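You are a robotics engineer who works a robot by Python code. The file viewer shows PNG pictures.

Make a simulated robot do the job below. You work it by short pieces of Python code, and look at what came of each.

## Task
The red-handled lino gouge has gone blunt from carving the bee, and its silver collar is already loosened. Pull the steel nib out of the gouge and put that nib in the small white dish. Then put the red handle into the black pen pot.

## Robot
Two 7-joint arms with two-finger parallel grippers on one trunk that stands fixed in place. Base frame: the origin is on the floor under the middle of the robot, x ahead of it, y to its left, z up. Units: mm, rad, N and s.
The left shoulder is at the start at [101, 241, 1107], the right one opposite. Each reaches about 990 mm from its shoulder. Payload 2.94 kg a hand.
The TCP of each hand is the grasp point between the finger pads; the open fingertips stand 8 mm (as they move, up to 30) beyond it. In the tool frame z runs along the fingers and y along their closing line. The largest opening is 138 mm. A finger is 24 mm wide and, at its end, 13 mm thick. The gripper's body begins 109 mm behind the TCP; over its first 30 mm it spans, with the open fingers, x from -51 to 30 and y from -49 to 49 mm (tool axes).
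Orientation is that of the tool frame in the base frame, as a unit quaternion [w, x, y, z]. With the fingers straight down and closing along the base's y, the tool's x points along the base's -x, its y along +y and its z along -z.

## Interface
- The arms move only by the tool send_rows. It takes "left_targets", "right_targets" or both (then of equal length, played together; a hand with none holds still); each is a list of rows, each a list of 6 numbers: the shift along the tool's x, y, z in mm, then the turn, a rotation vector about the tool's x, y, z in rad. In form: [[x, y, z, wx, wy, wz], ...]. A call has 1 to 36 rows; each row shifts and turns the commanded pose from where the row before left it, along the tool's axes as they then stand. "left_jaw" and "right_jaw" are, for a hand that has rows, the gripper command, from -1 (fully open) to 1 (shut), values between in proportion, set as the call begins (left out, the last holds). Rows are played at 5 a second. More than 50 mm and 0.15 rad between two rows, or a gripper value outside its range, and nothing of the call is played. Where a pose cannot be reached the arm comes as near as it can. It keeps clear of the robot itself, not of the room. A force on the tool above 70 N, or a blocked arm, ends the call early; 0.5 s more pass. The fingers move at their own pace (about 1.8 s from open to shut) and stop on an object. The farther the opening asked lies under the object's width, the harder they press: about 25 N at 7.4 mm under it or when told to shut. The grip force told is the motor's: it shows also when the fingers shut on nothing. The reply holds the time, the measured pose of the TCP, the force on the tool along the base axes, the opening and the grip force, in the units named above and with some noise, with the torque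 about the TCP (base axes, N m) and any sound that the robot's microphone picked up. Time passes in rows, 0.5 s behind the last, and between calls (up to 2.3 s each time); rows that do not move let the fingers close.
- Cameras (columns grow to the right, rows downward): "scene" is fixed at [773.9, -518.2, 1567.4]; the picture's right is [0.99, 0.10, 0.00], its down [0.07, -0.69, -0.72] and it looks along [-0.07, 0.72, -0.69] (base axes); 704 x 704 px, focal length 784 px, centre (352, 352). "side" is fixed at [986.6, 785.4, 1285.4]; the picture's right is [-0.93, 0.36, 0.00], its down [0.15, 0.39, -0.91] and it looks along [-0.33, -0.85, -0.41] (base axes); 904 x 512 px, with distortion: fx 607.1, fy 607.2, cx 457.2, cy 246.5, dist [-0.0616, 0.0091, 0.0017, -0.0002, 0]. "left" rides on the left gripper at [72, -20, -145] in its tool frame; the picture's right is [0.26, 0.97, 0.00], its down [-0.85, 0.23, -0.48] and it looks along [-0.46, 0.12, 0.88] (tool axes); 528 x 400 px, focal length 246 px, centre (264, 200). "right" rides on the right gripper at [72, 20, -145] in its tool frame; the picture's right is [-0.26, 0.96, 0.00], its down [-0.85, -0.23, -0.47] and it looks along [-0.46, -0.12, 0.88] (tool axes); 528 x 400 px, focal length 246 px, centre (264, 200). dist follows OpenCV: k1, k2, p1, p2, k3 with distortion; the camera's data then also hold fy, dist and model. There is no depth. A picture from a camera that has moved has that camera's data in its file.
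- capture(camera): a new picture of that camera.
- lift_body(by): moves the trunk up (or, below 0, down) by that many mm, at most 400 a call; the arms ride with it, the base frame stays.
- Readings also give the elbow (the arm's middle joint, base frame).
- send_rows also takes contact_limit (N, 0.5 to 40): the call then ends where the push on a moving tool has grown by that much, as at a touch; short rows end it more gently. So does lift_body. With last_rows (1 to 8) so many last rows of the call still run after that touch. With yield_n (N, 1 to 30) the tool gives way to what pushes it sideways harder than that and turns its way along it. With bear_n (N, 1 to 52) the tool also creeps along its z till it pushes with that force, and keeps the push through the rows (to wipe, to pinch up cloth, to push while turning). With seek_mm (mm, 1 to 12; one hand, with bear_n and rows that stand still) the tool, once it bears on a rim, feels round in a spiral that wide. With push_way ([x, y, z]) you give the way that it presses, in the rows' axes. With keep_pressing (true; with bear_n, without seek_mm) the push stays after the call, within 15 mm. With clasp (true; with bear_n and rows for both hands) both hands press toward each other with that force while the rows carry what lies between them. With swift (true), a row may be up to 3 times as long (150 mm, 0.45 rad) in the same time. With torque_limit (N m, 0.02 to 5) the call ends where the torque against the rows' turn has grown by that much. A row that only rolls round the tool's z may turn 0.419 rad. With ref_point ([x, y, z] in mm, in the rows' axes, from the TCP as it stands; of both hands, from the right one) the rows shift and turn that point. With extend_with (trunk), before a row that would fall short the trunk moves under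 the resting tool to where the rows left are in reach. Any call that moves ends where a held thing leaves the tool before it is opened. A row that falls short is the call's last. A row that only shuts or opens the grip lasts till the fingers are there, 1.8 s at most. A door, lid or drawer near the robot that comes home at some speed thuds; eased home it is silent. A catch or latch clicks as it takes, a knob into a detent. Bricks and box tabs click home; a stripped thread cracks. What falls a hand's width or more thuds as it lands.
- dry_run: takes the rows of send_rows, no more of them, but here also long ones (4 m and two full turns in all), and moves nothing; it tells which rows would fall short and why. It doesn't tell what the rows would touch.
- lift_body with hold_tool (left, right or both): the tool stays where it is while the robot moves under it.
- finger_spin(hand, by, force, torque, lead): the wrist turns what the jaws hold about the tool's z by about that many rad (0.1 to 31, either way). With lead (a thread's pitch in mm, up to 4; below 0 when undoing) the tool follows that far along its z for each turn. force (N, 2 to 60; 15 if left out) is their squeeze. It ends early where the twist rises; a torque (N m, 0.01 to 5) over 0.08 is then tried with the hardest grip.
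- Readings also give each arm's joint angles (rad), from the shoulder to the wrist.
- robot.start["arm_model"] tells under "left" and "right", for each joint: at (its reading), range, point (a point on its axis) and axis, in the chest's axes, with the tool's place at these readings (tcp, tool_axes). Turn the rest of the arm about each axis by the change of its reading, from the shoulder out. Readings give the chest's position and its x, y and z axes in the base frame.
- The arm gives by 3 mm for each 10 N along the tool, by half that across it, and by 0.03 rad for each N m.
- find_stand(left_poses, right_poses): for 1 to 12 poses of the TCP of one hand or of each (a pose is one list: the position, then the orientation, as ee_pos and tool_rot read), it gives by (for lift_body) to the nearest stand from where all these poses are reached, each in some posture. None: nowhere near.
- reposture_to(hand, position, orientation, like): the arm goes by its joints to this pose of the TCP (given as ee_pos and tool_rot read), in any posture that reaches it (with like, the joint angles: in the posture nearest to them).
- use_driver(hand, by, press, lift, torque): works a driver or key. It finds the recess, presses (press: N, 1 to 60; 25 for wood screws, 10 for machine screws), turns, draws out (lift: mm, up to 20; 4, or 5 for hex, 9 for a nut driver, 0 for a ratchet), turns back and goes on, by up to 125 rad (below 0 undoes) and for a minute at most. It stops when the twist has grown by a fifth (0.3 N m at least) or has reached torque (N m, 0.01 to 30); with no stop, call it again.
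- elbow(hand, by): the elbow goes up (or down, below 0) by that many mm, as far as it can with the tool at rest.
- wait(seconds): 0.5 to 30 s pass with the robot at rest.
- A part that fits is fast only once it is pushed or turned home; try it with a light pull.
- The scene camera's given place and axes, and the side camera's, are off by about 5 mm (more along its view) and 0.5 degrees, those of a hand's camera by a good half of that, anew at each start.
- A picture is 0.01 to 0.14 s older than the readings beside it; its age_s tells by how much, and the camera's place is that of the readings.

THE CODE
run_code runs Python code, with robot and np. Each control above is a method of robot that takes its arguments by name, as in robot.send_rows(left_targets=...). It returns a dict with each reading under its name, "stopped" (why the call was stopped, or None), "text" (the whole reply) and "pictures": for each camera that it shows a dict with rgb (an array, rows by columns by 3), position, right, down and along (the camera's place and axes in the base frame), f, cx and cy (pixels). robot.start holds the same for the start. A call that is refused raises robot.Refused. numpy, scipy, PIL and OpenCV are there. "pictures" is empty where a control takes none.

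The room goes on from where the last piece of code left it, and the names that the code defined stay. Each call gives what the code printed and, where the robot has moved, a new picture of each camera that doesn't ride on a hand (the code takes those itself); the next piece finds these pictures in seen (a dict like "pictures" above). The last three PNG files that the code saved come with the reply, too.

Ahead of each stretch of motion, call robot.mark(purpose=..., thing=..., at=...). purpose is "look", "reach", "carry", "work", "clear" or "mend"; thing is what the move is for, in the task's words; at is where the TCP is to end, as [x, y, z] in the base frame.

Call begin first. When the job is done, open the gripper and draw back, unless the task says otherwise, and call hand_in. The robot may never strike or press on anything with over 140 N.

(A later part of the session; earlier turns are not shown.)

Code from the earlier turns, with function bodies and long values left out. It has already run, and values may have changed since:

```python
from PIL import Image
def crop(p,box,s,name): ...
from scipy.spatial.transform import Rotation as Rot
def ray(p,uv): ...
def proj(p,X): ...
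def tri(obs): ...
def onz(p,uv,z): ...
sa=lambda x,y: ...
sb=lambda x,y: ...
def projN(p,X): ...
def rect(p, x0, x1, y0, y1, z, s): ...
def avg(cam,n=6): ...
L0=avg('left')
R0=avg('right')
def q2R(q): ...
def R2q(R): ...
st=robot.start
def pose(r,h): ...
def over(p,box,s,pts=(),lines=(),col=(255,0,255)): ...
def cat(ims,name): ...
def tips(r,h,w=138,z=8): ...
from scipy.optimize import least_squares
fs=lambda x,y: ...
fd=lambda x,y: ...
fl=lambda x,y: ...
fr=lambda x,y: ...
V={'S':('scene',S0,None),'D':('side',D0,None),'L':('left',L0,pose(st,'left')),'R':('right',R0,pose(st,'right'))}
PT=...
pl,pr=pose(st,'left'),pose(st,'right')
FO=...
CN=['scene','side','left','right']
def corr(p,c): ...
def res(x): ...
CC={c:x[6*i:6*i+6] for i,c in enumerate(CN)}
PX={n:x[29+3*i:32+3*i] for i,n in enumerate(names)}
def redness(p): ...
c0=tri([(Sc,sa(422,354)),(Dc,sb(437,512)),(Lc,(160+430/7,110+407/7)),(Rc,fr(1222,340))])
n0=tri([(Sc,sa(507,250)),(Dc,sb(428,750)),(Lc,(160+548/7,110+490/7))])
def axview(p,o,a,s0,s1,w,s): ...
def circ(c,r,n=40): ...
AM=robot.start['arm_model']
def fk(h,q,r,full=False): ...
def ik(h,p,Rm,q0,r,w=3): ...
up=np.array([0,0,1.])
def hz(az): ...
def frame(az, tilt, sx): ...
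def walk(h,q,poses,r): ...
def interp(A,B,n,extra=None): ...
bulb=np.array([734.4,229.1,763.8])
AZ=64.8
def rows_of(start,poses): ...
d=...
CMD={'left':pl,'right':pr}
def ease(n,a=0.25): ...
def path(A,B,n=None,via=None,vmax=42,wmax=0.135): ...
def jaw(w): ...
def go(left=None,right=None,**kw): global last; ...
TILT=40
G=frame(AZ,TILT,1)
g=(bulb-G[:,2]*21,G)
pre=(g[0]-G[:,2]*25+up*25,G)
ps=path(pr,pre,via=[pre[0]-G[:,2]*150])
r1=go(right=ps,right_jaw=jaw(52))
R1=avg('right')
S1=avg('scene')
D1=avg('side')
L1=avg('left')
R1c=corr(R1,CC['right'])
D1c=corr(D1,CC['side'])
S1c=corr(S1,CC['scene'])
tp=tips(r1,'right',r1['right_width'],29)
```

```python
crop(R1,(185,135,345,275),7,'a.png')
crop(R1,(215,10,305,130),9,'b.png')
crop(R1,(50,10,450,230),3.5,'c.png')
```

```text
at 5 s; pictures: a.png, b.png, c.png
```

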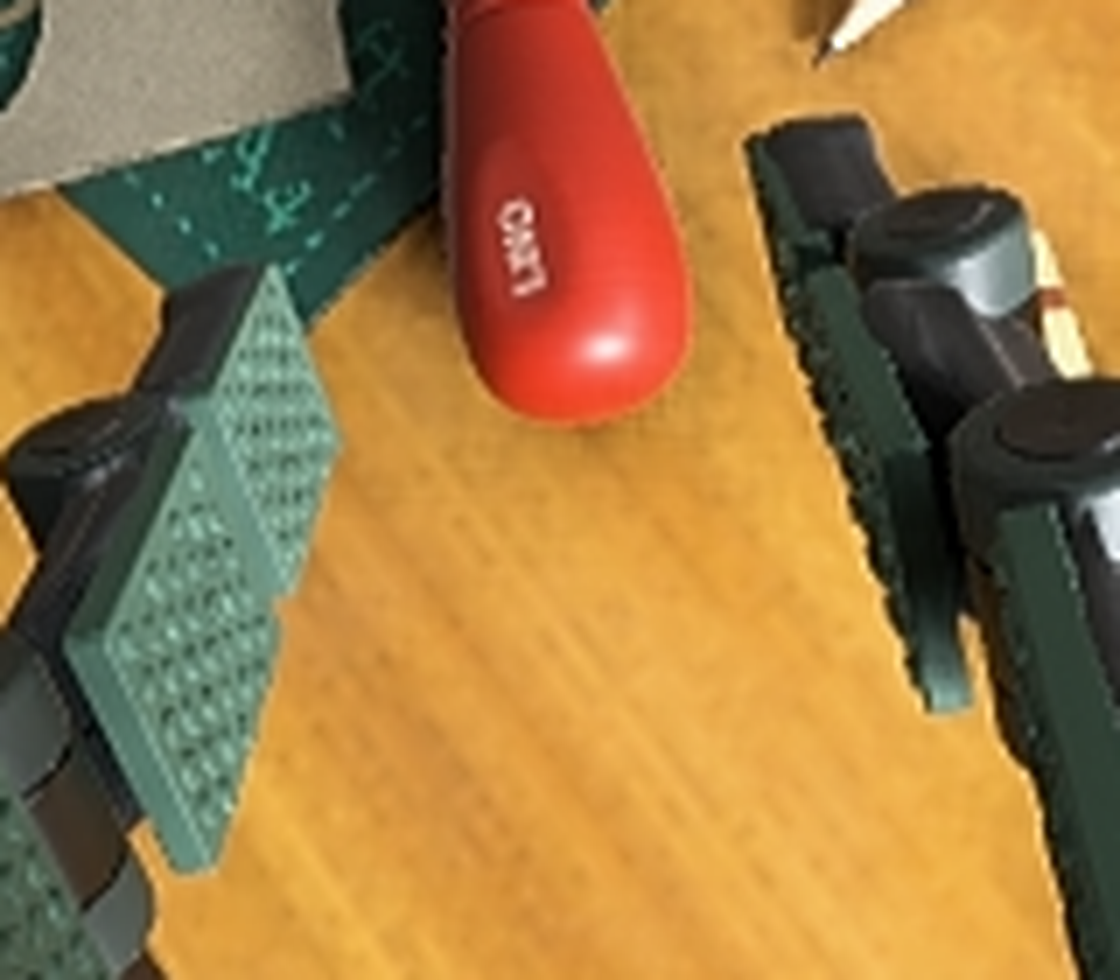

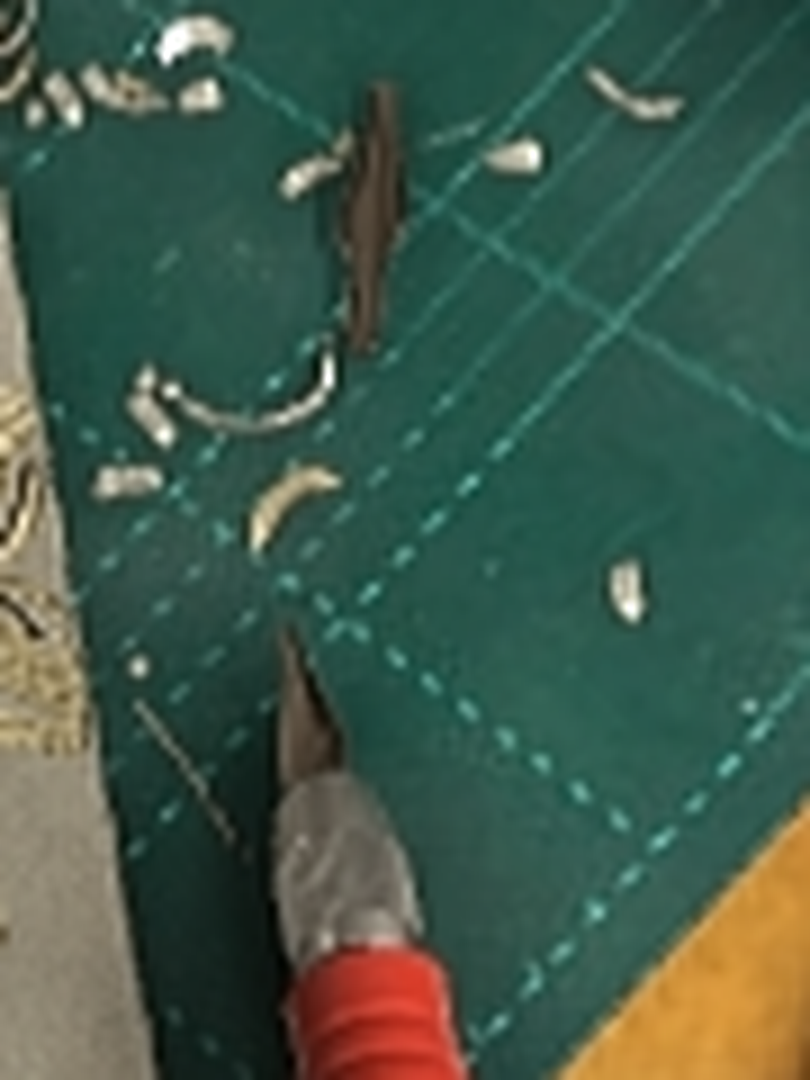

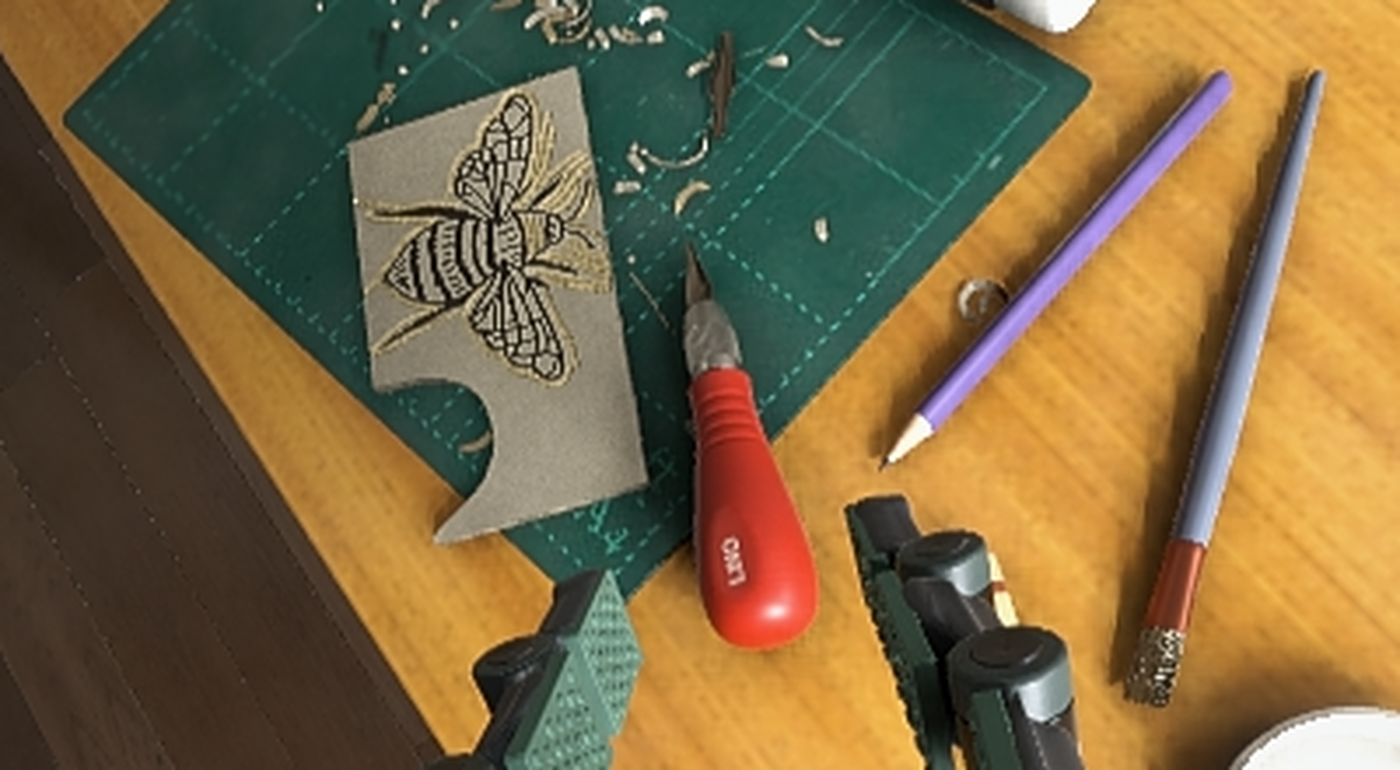

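```python
f1=lambda x,y:(50+x/3.5,10+y/3.5); f1a=lambda x,y:(185+x/7,135+y/7); f1b=lambda x,y:(215+x/9,10+y/9)
p1=pose(r1,'right')
print(p1[1].T@(R1['position']-p1[0]),p1[1].T@R1['along'])
print([robot.capture(camera='right')['pictures']['right']['position'] for i in range(3)])
V['R1']=('right',R1,p1)
for n,uv in {'matc2':f1(1092,85),'matc3':f1(61,120),'lino1':f1(648,483),'lino2':f1(433,543),'lino3':f1(373,387),'lino4':f1(348,144),'lino5':f1(576,67),'chip':f1b(627,591),'pentip':f1a(815,70),'brush':f1(1318,72)}.items(): PT[n][1]['R1']=uv
PT['nibtip']=(None,{'S':sa(507,250),'D':sb(428,750),'R1':f1b(288,622)})
PT['logo']=(None,{'S':sa(278,455),'D':sb(473,187),'L':(160+266/7,110+298/7),'R':fr(1124,315),'R1':f1a(521,250)})
PT['dishc']=(None,{'S':(370+179/4,440+166/4),'D':fd(398,469),'R1':(1103/2.5,632/2.5)})
FO2=[(k,hp,(a,b,top),uv,0) for k,hp,(a,b,top),uv in FO]
FO2+=[('R1',p1,(1,-1,0),f1a(274,262),1),('R1',p1,(-1,-1,0),f1a(343,437),1),('R1',p1,(1,1,0),f1a(745,138),1),('R1',p1,(1,-1,1),f1a(207,398),1),('R1',p1,(-1,-1,1),f1a(296,594),1),
 ('D',p1,(1,1,0),(420+224/5,330+275/5),1),('D',p1,(1,-1,0),(420+437/5,330+284/5),1)]
GR=[(138,8,.7),(52.4,28,3)]
def BA():
    global CC,PX,cams,ZT,GZ
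    names=list(PT); HV=[k for k in V if V[k][2] is not None]
    n0_=27+2*len(GR); n1=n0_+6*len(HV)
    X0=np.concatenate([np.concatenate([CC[c] for c in CN]),[748,12,33.5]]+[[g_[0]/2,g_[1]] for g_ in GR]+[np.zeros(6*len(HV))]+[tri([(corr(V[k][1],CC[V[k][0]]),uv) for k,uv in PT[n][1].items()])[0] for n in names])
    def mk(x):
        C={c:x[6*i:6*i+6] for i,c in enumerate(CN)}
        return C,{k:corr(v[1],C[v[0]]+(x[n0_+6*HV.index(k):n0_+6*HV.index(k)+6] if k in HV else 0)) for k,v in V.items()}
    def res(x):
        C,cams=mk(x); zt,hw,pl_=x[24:27]; r=[]
        for c in CN:
            s=1 if c in('scene','side') else .55
            r+=list(C[c][:3]/(np.array([3.5,3.5,6])*s))+list(C[c][3:]/(0.007*s))
        r+=[(hw-12)/1]
        for i,g_ in enumerate(GR): r+=[(x[27+2*i]-g_[0]/2-.5)/.7,(x[28+2*i]-g_[1])/g_[2]]
        r+=list(x[n0_:n1]/np.tile([.25,.25,.25,.001,.001,.001],len(HV)))
        for i,n in enumerate(names):
            X=x[n1+3*i:n1+3+3*i]
            if PT[n][0] is not None: r.append((X[2]-zt-PT[n][0])/.7)
            for k,uv in PT[n][1].items(): r+=list((proj(cams[k],X)-uv)/(1.5 if n=='dishc' else .5))
        for k,(t,Rm),(a,b,top),uv,gi in FO2:
            r+=list((proj(cams[k],t+Rm@np.array([a*hw,b*x[27+2*gi],x[28+2*gi]-top*pl_]))-uv)/.7)
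        return np.array(r)
    sol=least_squares(res,X0,loss='soft_l1',x_scale='jac'); x=sol.x
    CC,cams=mk(x); sd=np.sqrt(np.diag(np.linalg.inv(sol.jac.T@sol.jac)))
    print(CC,'\n',x[24:n0_],sd[24:n0_],np.sqrt(np.mean(sol.fun**2)),np.abs(sol.fun).max())
    PX={n:x[n1+3*i:n1+3+3*i] for i,n in enumerate(names)}; ZT=x[24]
BA()
for n in('matc1','lino1','nibtip','logo','dishc','potrim','redtip'): print(n,PX[n])
b0=tri([(cams['S'],sa(283,512)),(cams['D'],sb(453,225)),(cams['L'],(160+257/7,110+283/7)),(cams['R'],fr(1080,316)),(cams['R1'],f1a(574,305))]);print('bulb',b0)
ax=hz(64.8)-up*0.07;ax/=np.linalg.norm(ax)
Image.fromarray(np.vstack([axview(cams[k],b0[0],ax,-30,130,22,6) for k in ('S','D','L','R','R1')])).save('a.png')
```

```text
[  71.662   18.243 -145.569] [-0.461 -0.127  0.878]
[array([720.8, 160.9, 982.5]), array([720.8, 160.9, 982.5]), array([720.8, 160.9, 982.5])]
{'scene': array([ 2.903,  3.135, -5.06 ,  0.003,  0.01 , -0.004]), 'side': array([-1.134,  5.741, -0.51 , -0.002, -0.001, -0.003]), 'left': array([ 0.412,  0.509,  1.268,  0.003,  0.003, -0.   ]), 'right': array([ 2.784,  1.442, -2.141,  0.006,  0.001,  0.   ])} 
 [748.781  11.742  33.711  69.984   7.763  26.786  29.089] [1.133 0.155 0.346 0.298 0.664 0.347 1.314] 0.8320519245779217 5.002210500071897
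matc1 [691.61  253.557 750.675]
lino1 [727.239 278.85  753.552]
nibtip [782.227 331.905 756.369]
logo [731.452 233.47  779.082]
dishc [805.473  89.327 760.486]
potrim [940.754 -60.837 843.672]
redtip [ 936.005 -112.821  881.693]
bulb (array([733.077, 227.499, 765.661]), [array([-0.1, -0.2]), array([-0.3,  0.4]), array([-0.3, -0.1]), array([ 0.4, -0.3]), array([0.4, 0.1])])
at 5 s; pictures: a.png
```

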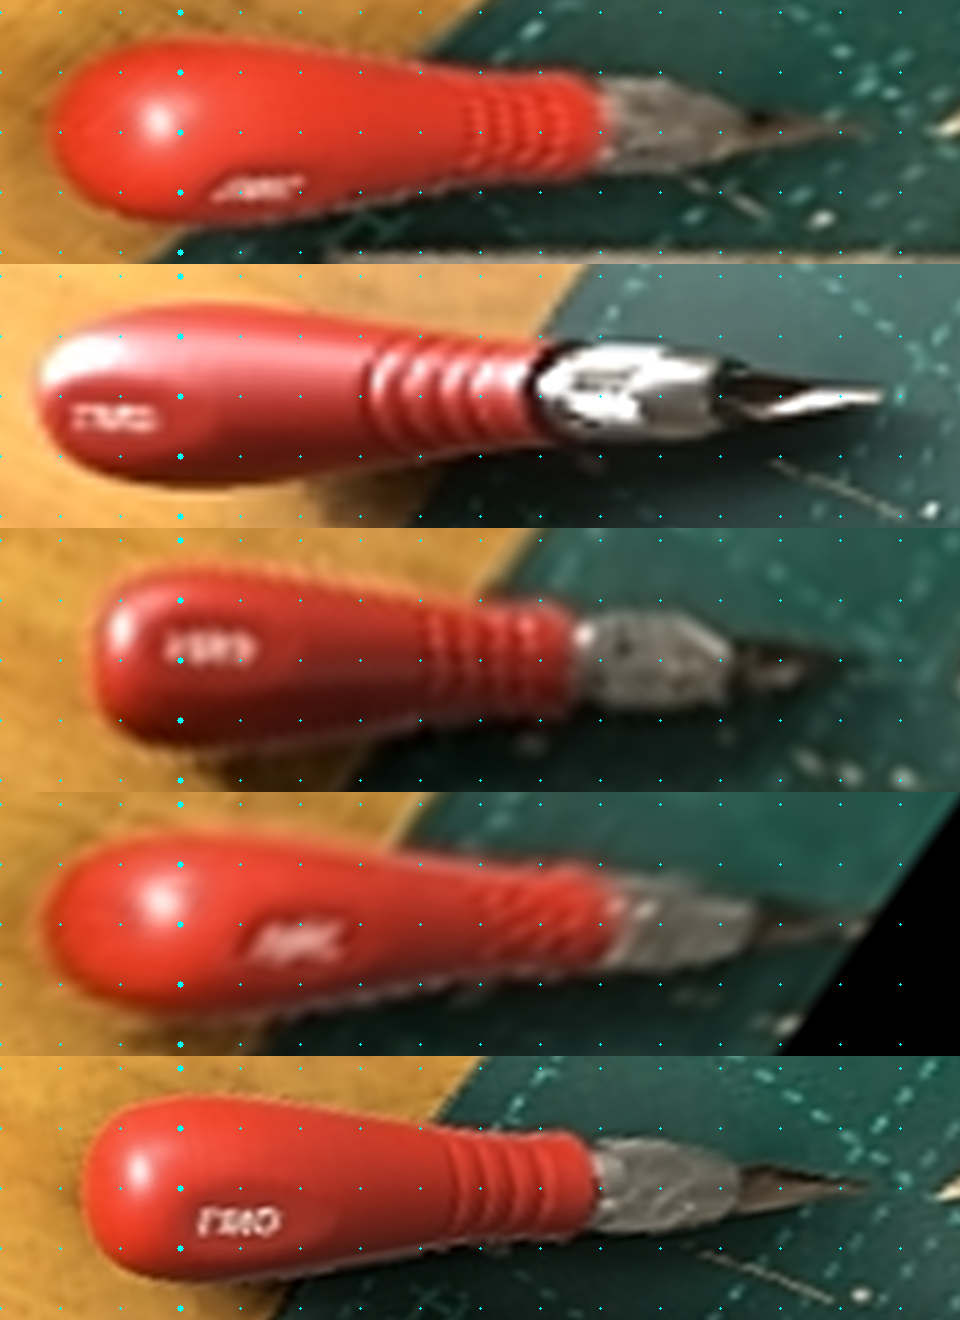

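```python
print(L0['position'],L1['position'],L0['along'],L1['along'])
def ortho(B): U,_,Vt=np.linalg.svd(B); return U@Vt
MB={'right':ortho(np.array([[-0.262,0.965,0],[-0.8487,-0.2305,-0.476],[-0.4595,-0.1247,0.8794]]).T),'left':ortho(np.array([[0.262,0.965,0],[-0.8487,0.2305,-0.476],[-0.4595,0.1247,0.8794]]).T)}
MP={'right':np.array([72,20,-145.]),'left':np.array([72,-20,-145.])}
def hand_of(p,h):
    B=ortho(np.stack([p['right'],p['down'],p['along']],1)); Rm=B@MB[h].T; return p['position']-Rm@MP[h],Rm
def cam_of(p,h,hp):
    q=dict(p); q['position']=hp[0]+hp[1]@MP[h]; q['right'],q['down'],q['along']=(hp[1]@MB[h]).T; return q
for p,h,hp,rr in((L0,'left',pl,st),(L1,'left',pose(r1,'left'),r1),(R0,'right',pr,st),(R1,'right',p1,r1)):
    a=hand_of(p,h); f=fk(h,rr[h+'_joint angles'],rr); print(h,a[0],a[0]-hp[0],Rot.from_matrix(a[1]@hp[1].T).as_rotvec(),'fk',f[0]-hp[0])
print('cmd',pre[0])
V0=dict(V);FO0=list(FO2)
print('--- by readings')
V={k:(v[0],cam_of(v[1],v[0],v[2]) if v[2] is not None else v[1],v[2]) for k,v in V0.items()}; BA(); print(PX['logo'],PX['nibtip'])
print('--- by camera places')
mp={id(pl):hand_of(L0,'left'),id(pr):hand_of(R0,'right'),id(p1):hand_of(R1,'right')}
V=dict(V0); FO2=[(k,mp[id(hp)],c,uv,gi) for k,hp,c,uv,gi in FO0]; BA(); print(PX['logo'],PX['nibtip'])
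```

```text
[ 546.5  323.8 1274.3] [ 546.6  324.1 1274.5] [ 0.46   0.123 -0.879] [ 0.46   0.123 -0.88 ]
left [ 618.595  343.581 1129.317] [ 0.895  0.781 -0.183] [-0.004 -0.001  0.   ] fk [ 0.465  1.065 -1.214]
left [ 618.635  343.849 1129.483] [ 0.835  0.749 -0.217] [-0.004 -0.     0.   ] fk [0.617 0.884 0.801]
right [ 557.417 -226.286 1160.106] [-1.983 -0.086  2.006] [-0.     0.002  0.   ] fk [ 0.353  0.955 -0.983]
right [718.533 203.248 824.986] [-2.267  0.048  0.186] [-0.001  0.002  0.002] fk [ 0.456  0.019 -0.63 ]
cmd [721.81  202.346 824.038]
--- by readings
{'scene': array([ 1.461,  3.31 , -4.64 ,  0.004,  0.011, -0.005]), 'side': array([-0.885,  5.054, -0.536, -0.003, -0.001, -0.001]), 'left': array([ 1.439,  1.092,  2.48 ,  0.002, -0.   , -0.002]), 'right': array([ 1.449,  1.767, -3.473,  0.005,  0.002, -0.   ])} 
 [749.771  11.701  33.605  69.642   7.594  26.86   29.652] [1.066 0.148 0.333 0.272 0.705 0.306 1.002] 0.7561275502379302 4.896988545356976
[732.132 233.563 779.651] [783.003 332.014 757.171]
--- by camera places
{'scene': array([-1.516,  2.874, -3.331,  0.004,  0.012, -0.   ]), 'side': array([-3.001,  8.295,  1.569,  0.002,  0.003, -0.005]), 'left': array([1.415, 1.507, 2.45 , 0.006, 0.   , 0.002]), 'right': array([ 1.742,  2.215, -2.939,  0.008,  0.001,  0.003])} 
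 [750.014  11.584  33.546  69.508   7.578  26.823  29.657] [1.053 0.146 0.335 0.289 0.718 0.319 1.006] 0.8376511707039122 5.789861398942662
[729.976 233.367 780.114] [780.948 331.613 757.405]
at 5 s; pictures: none, as the robot has not moved
```

```python
V={k:(v[0],cam_of(v[1],v[0],v[2]) if v[2] is not None else v[1],v[2]) for k,v in V0.items()}; FO2=list(FO0); BA()
b0=tri([(cams['S'],sa(283,512)),(cams['D'],sb(453,225)),(cams['L'],(160+257/7,110+283/7)),(cams['R'],fr(1080,316)),(cams['R1'],f1a(574,305))]);print('bulb',b0)
wid=b0[0]+ax*3.5; wid[2]=765.5
g=(wid-G@np.array([-2.5,0,20.2]),G); print(g[0],'lowest corner',(g[0]+G@np.array([-12,0,30]))[2])
robot.mark(purpose='reach',thing='red handle of the lino gouge',at=[float(v) for v in g[0]])
r2=go(right=path(CMD['right'],g,n=6),contact_limit=6)
if r2['stopped'] is None:
    r3=go(right=[CMD['right']],right_jaw=1)
def shot(h,r):
    p=avg(h,4)
    if h in('left','right'): p=cam_of(p,h,pose(r,h))
    return corr(p,CC[h])
R3=shot('right',last);D3=shot('side',last)
tp=tips(last,'right',last['right_width'],30)
cat([over(R3,(180,40,360,260),4,tp,col=(0,255,255)),over(D3,(420,340,560,512),5,tp)],'a.png')
```

```text
{'scene': array([ 1.461,  3.31 , -4.64 ,  0.004,  0.011, -0.005]), 'side': array([-0.885,  5.054, -0.536, -0.003, -0.001, -0.001]), 'left': array([ 1.439,  1.092,  2.48 ,  0.002, -0.   , -0.002]), 'right': array([ 1.449,  1.767, -3.473,  0.005,  0.002, -0.   ])} 
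 [749.771  11.701  33.605  69.642   7.594  26.86   29.652] [1.066 0.148 0.333 0.272 0.705 0.306 1.002] 0.7561274690593461 4.89698535830928
bulb (array([733.835, 227.634, 766.226]), [array([-0.1, -0.2]), array([-0.3,  0.5]), array([-0.4, -0.1]), array([ 0.4, -0.3]), array([ 0.4, -0.1])])
[730.608 220.778 782.581] lowest corner 751.8862821654119
right pos [729.3 223.3 784.6] err [-1.308  2.522  2.019] roterr [-0.005  0.001  0.003]
stopped None t 7.7
  left F [-0.3, -0.2, 0.0] T [0.04, 0.0, -0.05] w 138.0 g 0.0
  right F [1.0, -0.2, -0.5] T [0.02, -0.02, 0.0] w 52.4 g 0.1
  > right joints allow a turn about the tool's z of: [5.061, -2.618]
right pos [729.9 222.  783.1] err [-0.708  1.222  0.519] roterr [0.003 0.001 0.001]
stopped None t 8.8
  left F [0.1, 0.0, 0.6] T [0.0, 0.01, -0.02] w 138.0 g 0.1
  right F [-0.2, 0.3, -0.9] T [-0.01, 0.04, 0.01] w 30.1 g 24.8
  > right joints allow a turn about the tool's z of: [5.061, -2.618]
at 9 s; pictures: scene, side, a.png
```

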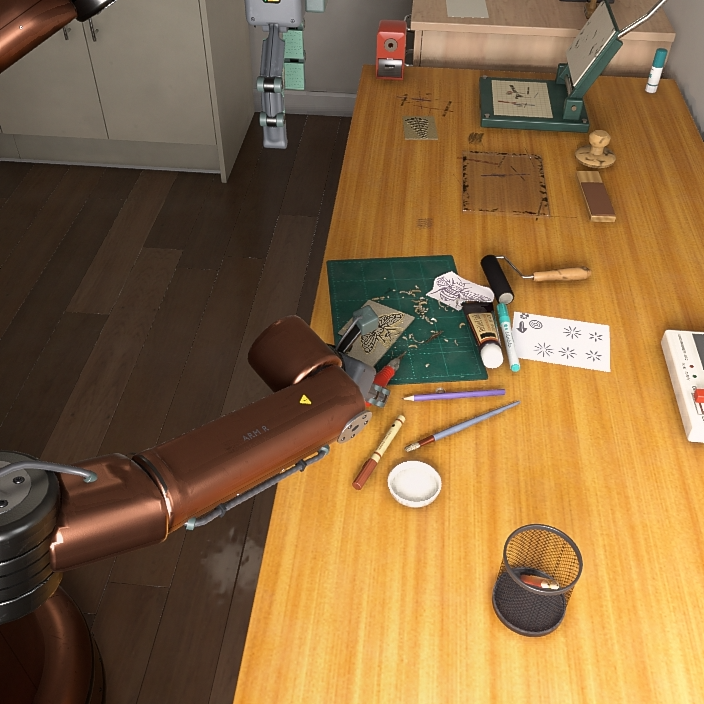

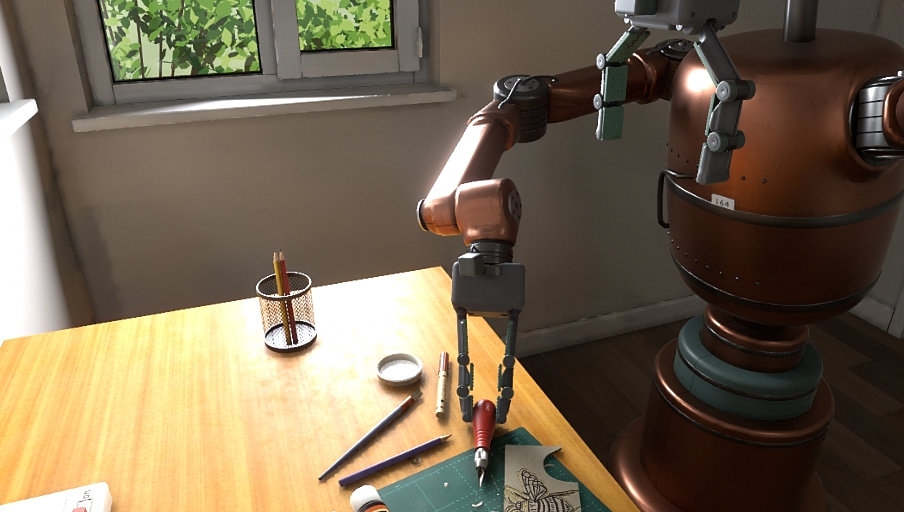

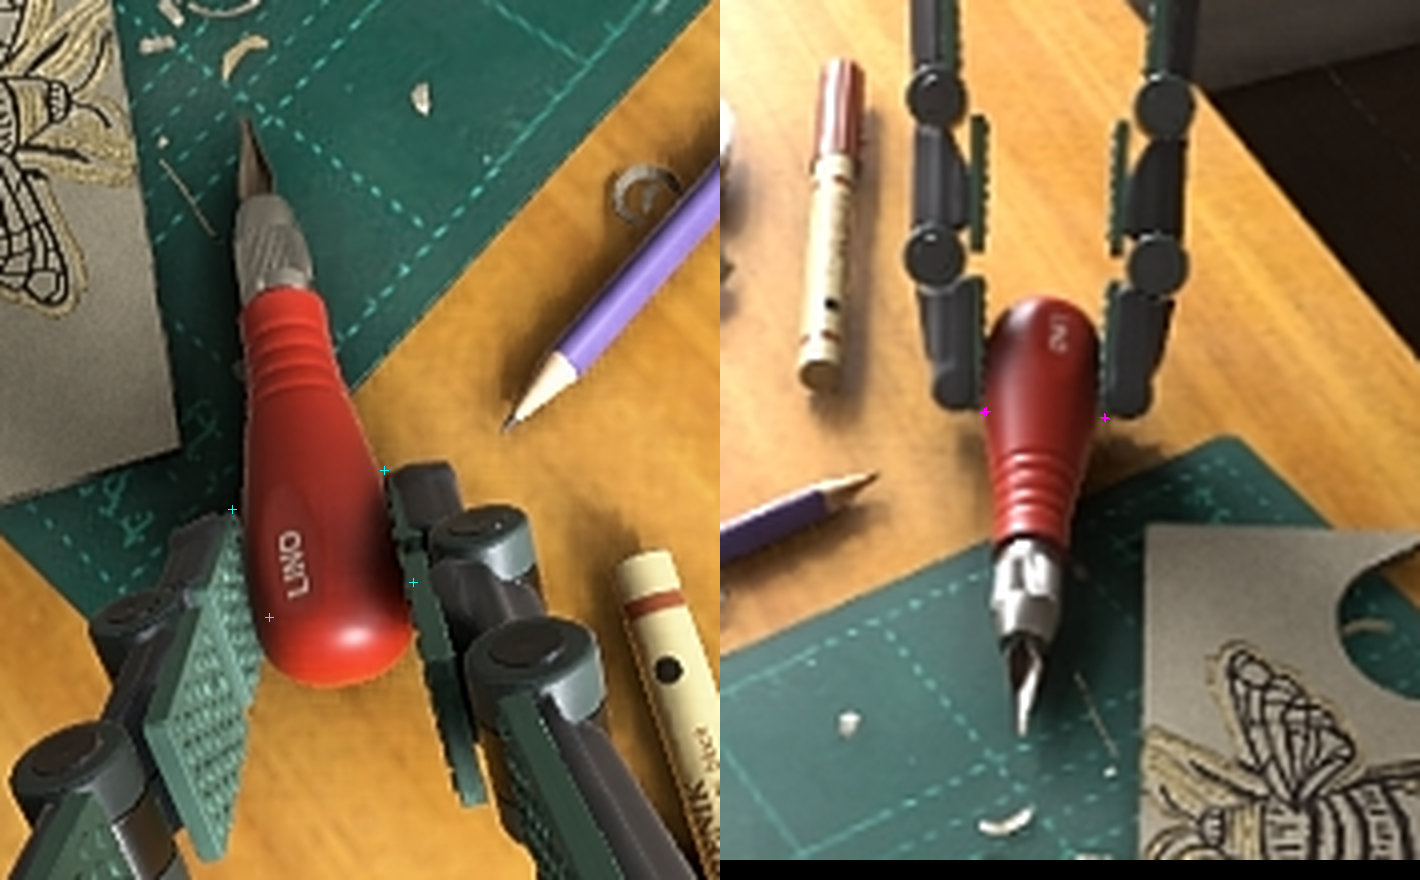

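```python
p3=pose(last,'right')
a_t=p3[1].T@ax; o_t=p3[1].T@(b0[0]-p3[0]); print(a_t,o_t)
G2=frame(AZ,TILT+4.5,1); hold=(CMD['right'][0]+up*48,G2)
o_w=hold[0]+G2@o_t; a_w=G2@a_t; print(o_w,a_w)
def leftframe(a,roll):
    a=a/np.linalg.norm(a); l=np.cross(up,a); l/=np.linalg.norm(l); u=np.cross(a,l)
    z=-(u*np.cos(np.radians(roll))+l*np.sin(np.radians(roll))); x=-a
    return np.stack([x,np.cross(z,x),z],1)
GL=leftframe(a_w,16); gl=(o_w+a_w*108-GL[:,2]*22,GL); prel=(gl[0]-GL[:,2]*28+a_w*5,GL)
psl=path(CMD['left'],prel,via=[prel[0]-GL[:,2]*110+a_w*45]); n=len(psl)
psr=path(CMD['right'],hold,n=6); psr+= [hold]*(n-6); print(n,prel[0])
# rough sphere model of both hands for clearance
def spheres(hp,h,w):
    t,Rm=hp; s=[((72,20 if h=='right' else -20,-155),28),((50,0,-185),25)]
    s+=[((x,y,z),28) for x in(-25,5) for y in(-25,25) for z in(-130,-165)]+[((0,0,-215),45),((0,0,-257),75)]
    s+=[((0,b*(w/2+8),z),14) for b in(-1,1) for z in(18,0,-20,-40,-60)]+[((0,b*(w/4+18),-90),14) for b in(-1,1)]
    return np.array([t+Rm@np.array(c,float) for c,r_ in s]),np.array([r_ for c,r_ in s])
def clear(l,r,wl,wr):
    A,ra=spheres(l,'left',wl);B,rb_=spheres(r,'right',wr)
    return (np.linalg.norm(A[:,None]-B[None],axis=2)-ra[:,None]-rb_[None]).min()
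cl=[round(clear(a,b,80,30)) for a,b in zip(psl,psr)]; print(cl,clear(gl,hold,30,30))
d=robot.dry_run(left_targets=rows_of(CMD['left'],psl+[gl]),right_targets=rows_of(CMD['right'],psr+[hold])); print(d['text'])
if min(cl)>25 and d.get('every row is in reach'):
    robot.mark(purpose='reach',thing='steel nib of the gouge',at=[float(v) for v in gl[0]])
    r4=go(left=psl,right=psr,left_jaw=jaw(26))
    R4=shot('right',last);L4=shot('left',last);D4=shot('side',last);S4=shot('scene',last)
    tp=tips(last,'left',last['left_width'],30); p4=pose(last,'right'); pts=[p4[0]+p4[1]@(o_t+a_t*s) for s in(0,67,93,116)]
    cat([over(R4,(180,0,360,220),4,tp+pts,col=(0,255,255)),over(L4,(190,20,370,240),4,tp+pts,col=(0,255,255))],'a.png')
    cat([over(D4,(420,310,560,482),5,tp+pts),over(S4,(330,250,470,422),5,tp+pts)],'b.png')
```

```text
[0.718 0.001 0.697] [-5.7    1.21  17.263]
[735.124 227.533 814.273] [0.426 0.905 0.006]
12 [770.717 335.353 863.028]
[170, 156, 132, 117, 116, 124, 131, 120, 99, 82, 71, 66] 55.31412652680105
every row is in reach
at 9 s; pictures: scene, side
```

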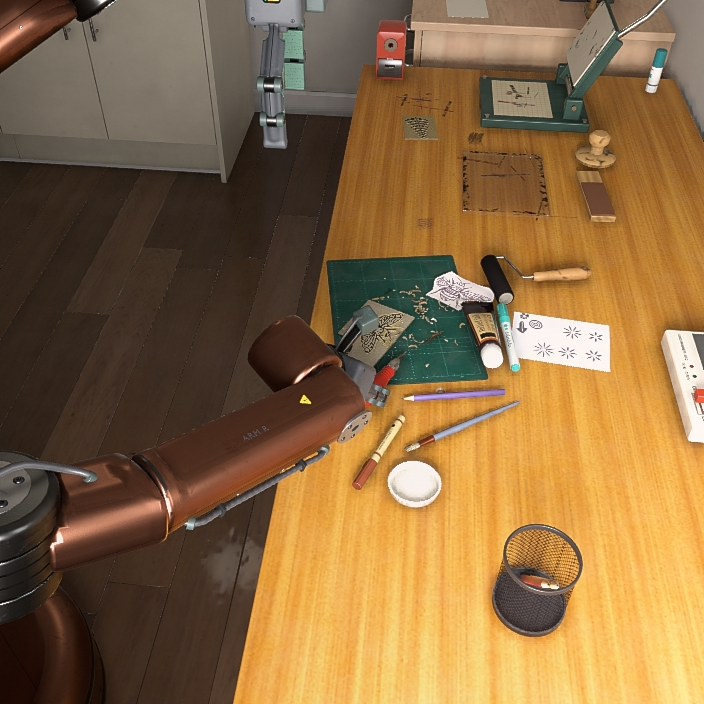

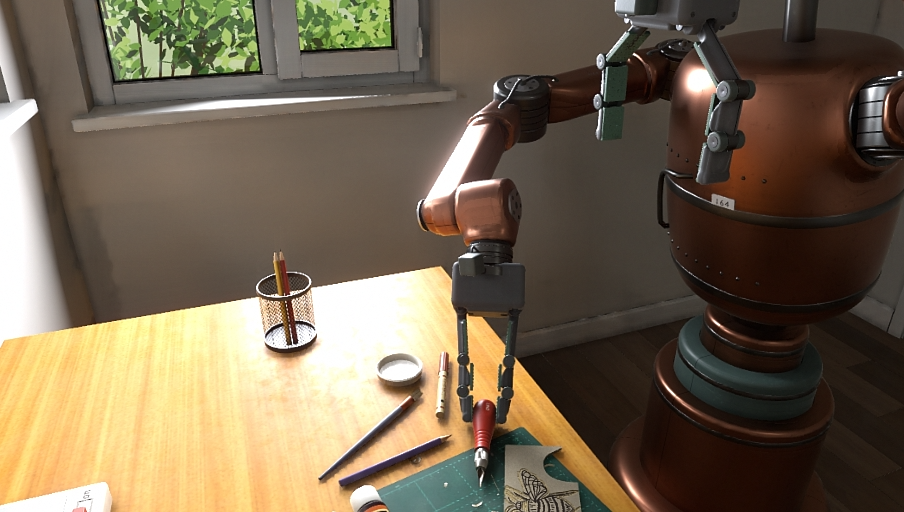

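```python
robot.mark(purpose='reach',thing='steel nib of the gouge',at=[float(v) for v in gl[0]])
r4=go(left=psl,right=psr,left_jaw=jaw(26))
R4=shot('right',last);L4=shot('left',last);D4=shot('side',last);S4=shot('scene',last)
tp=tips(last,'left',last['left_width'],30); p4=pose(last,'right'); pts=[p4[0]+p4[1]@(o_t+a_t*s) for s in(0,67,93,116)]
cat([over(R4,(180,0,360,220),4,tp+pts,col=(0,255,255)),over(L4,(160,20,340,240),4,tp+pts,col=(0,255,255))],'a.png')
cat([over(D4,(420,310,560,482),5,tp+pts),over(S4,(330,250,470,422),5,tp+pts)],'b.png')
```

```text
left pos [769.5 335.5 863.1] err [-1.217  0.147  0.072] roterr [ 0.002  0.001 -0.002]
right pos [729.7 222.  829.8] err [-0.908  1.222 -0.781] roterr [-0.001  0.003 -0.001]
stopped None t 12.1
  left F [0.4, 0.3, -0.5] T [-0.02, -0.02, -0.01] w 26.3 g 0.0
  right F [0.4, -0.3, -0.2] T [-0.01, 0.04, 0.0] w 30.1 g 25.1
  > left joints allow a turn about the tool's z of: [4.712, -1.222]
  > right joints allow a turn about the tool's z of: [5.236, -2.618]
at 12 s; pictures: scene, side, a.png, b.png
```

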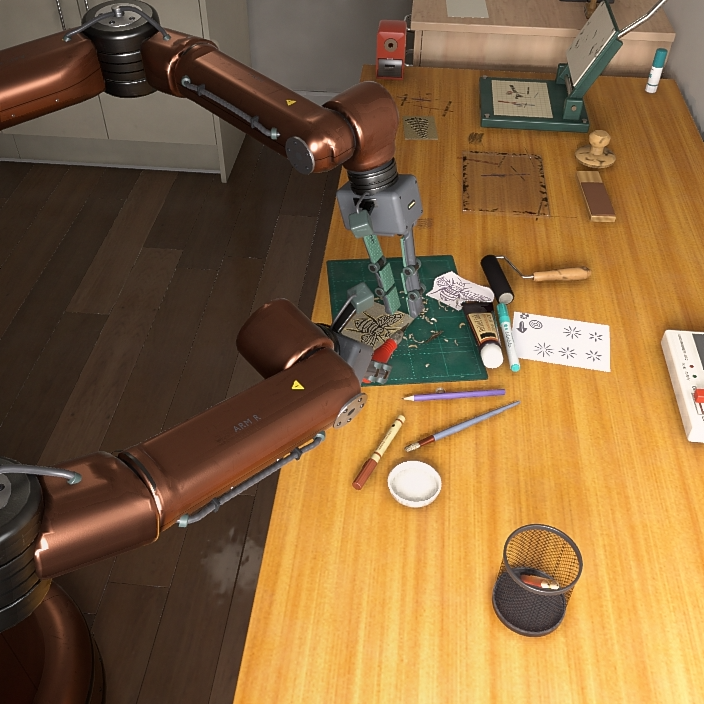

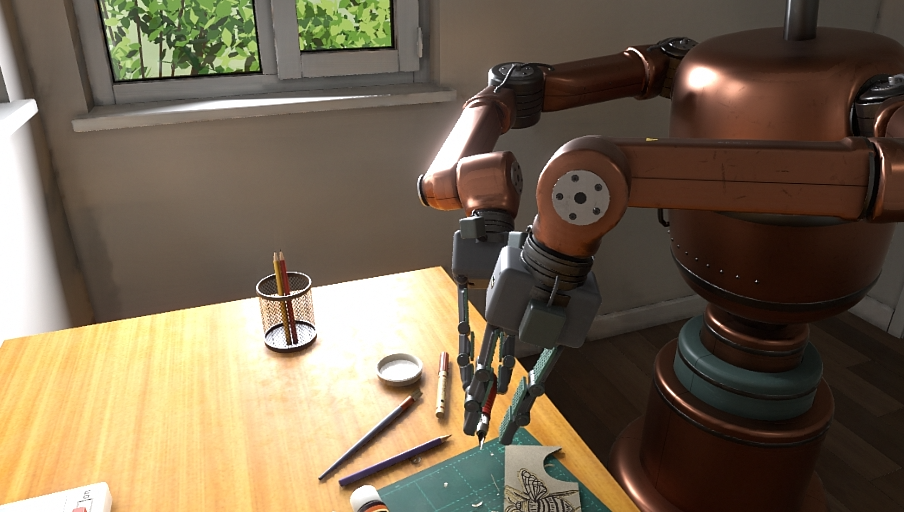

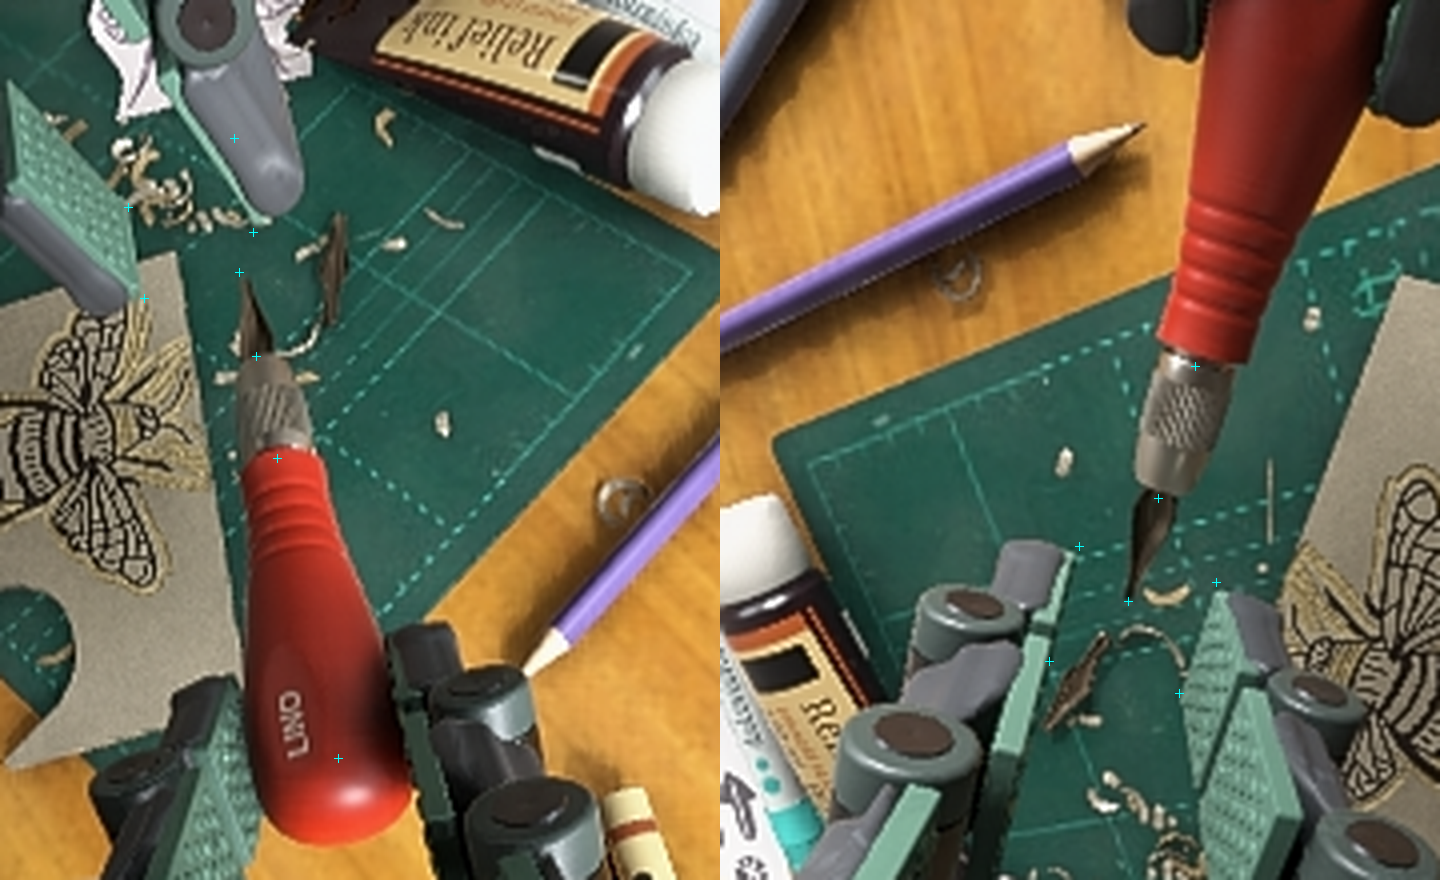

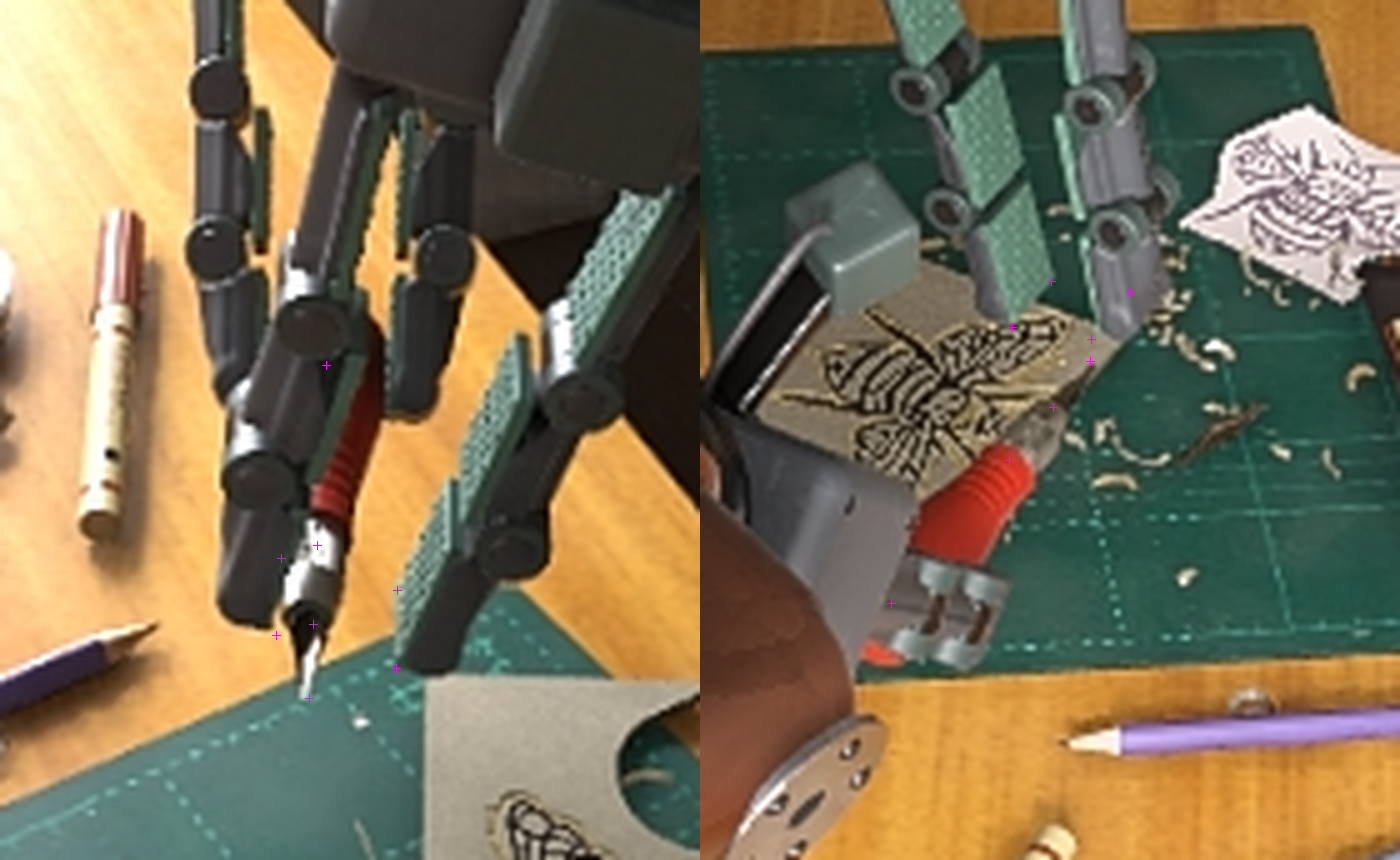

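```python
cat([over(R4,(195,35,275,125),10),over(L4,(225,110,305,200),10)],'a.png')
cat([over(D4,(455,400,525,465),11),over(S4,(375,290,445,355),11)],'b.png')
```

```text
at 12 s; pictures: a.png, b.png
```

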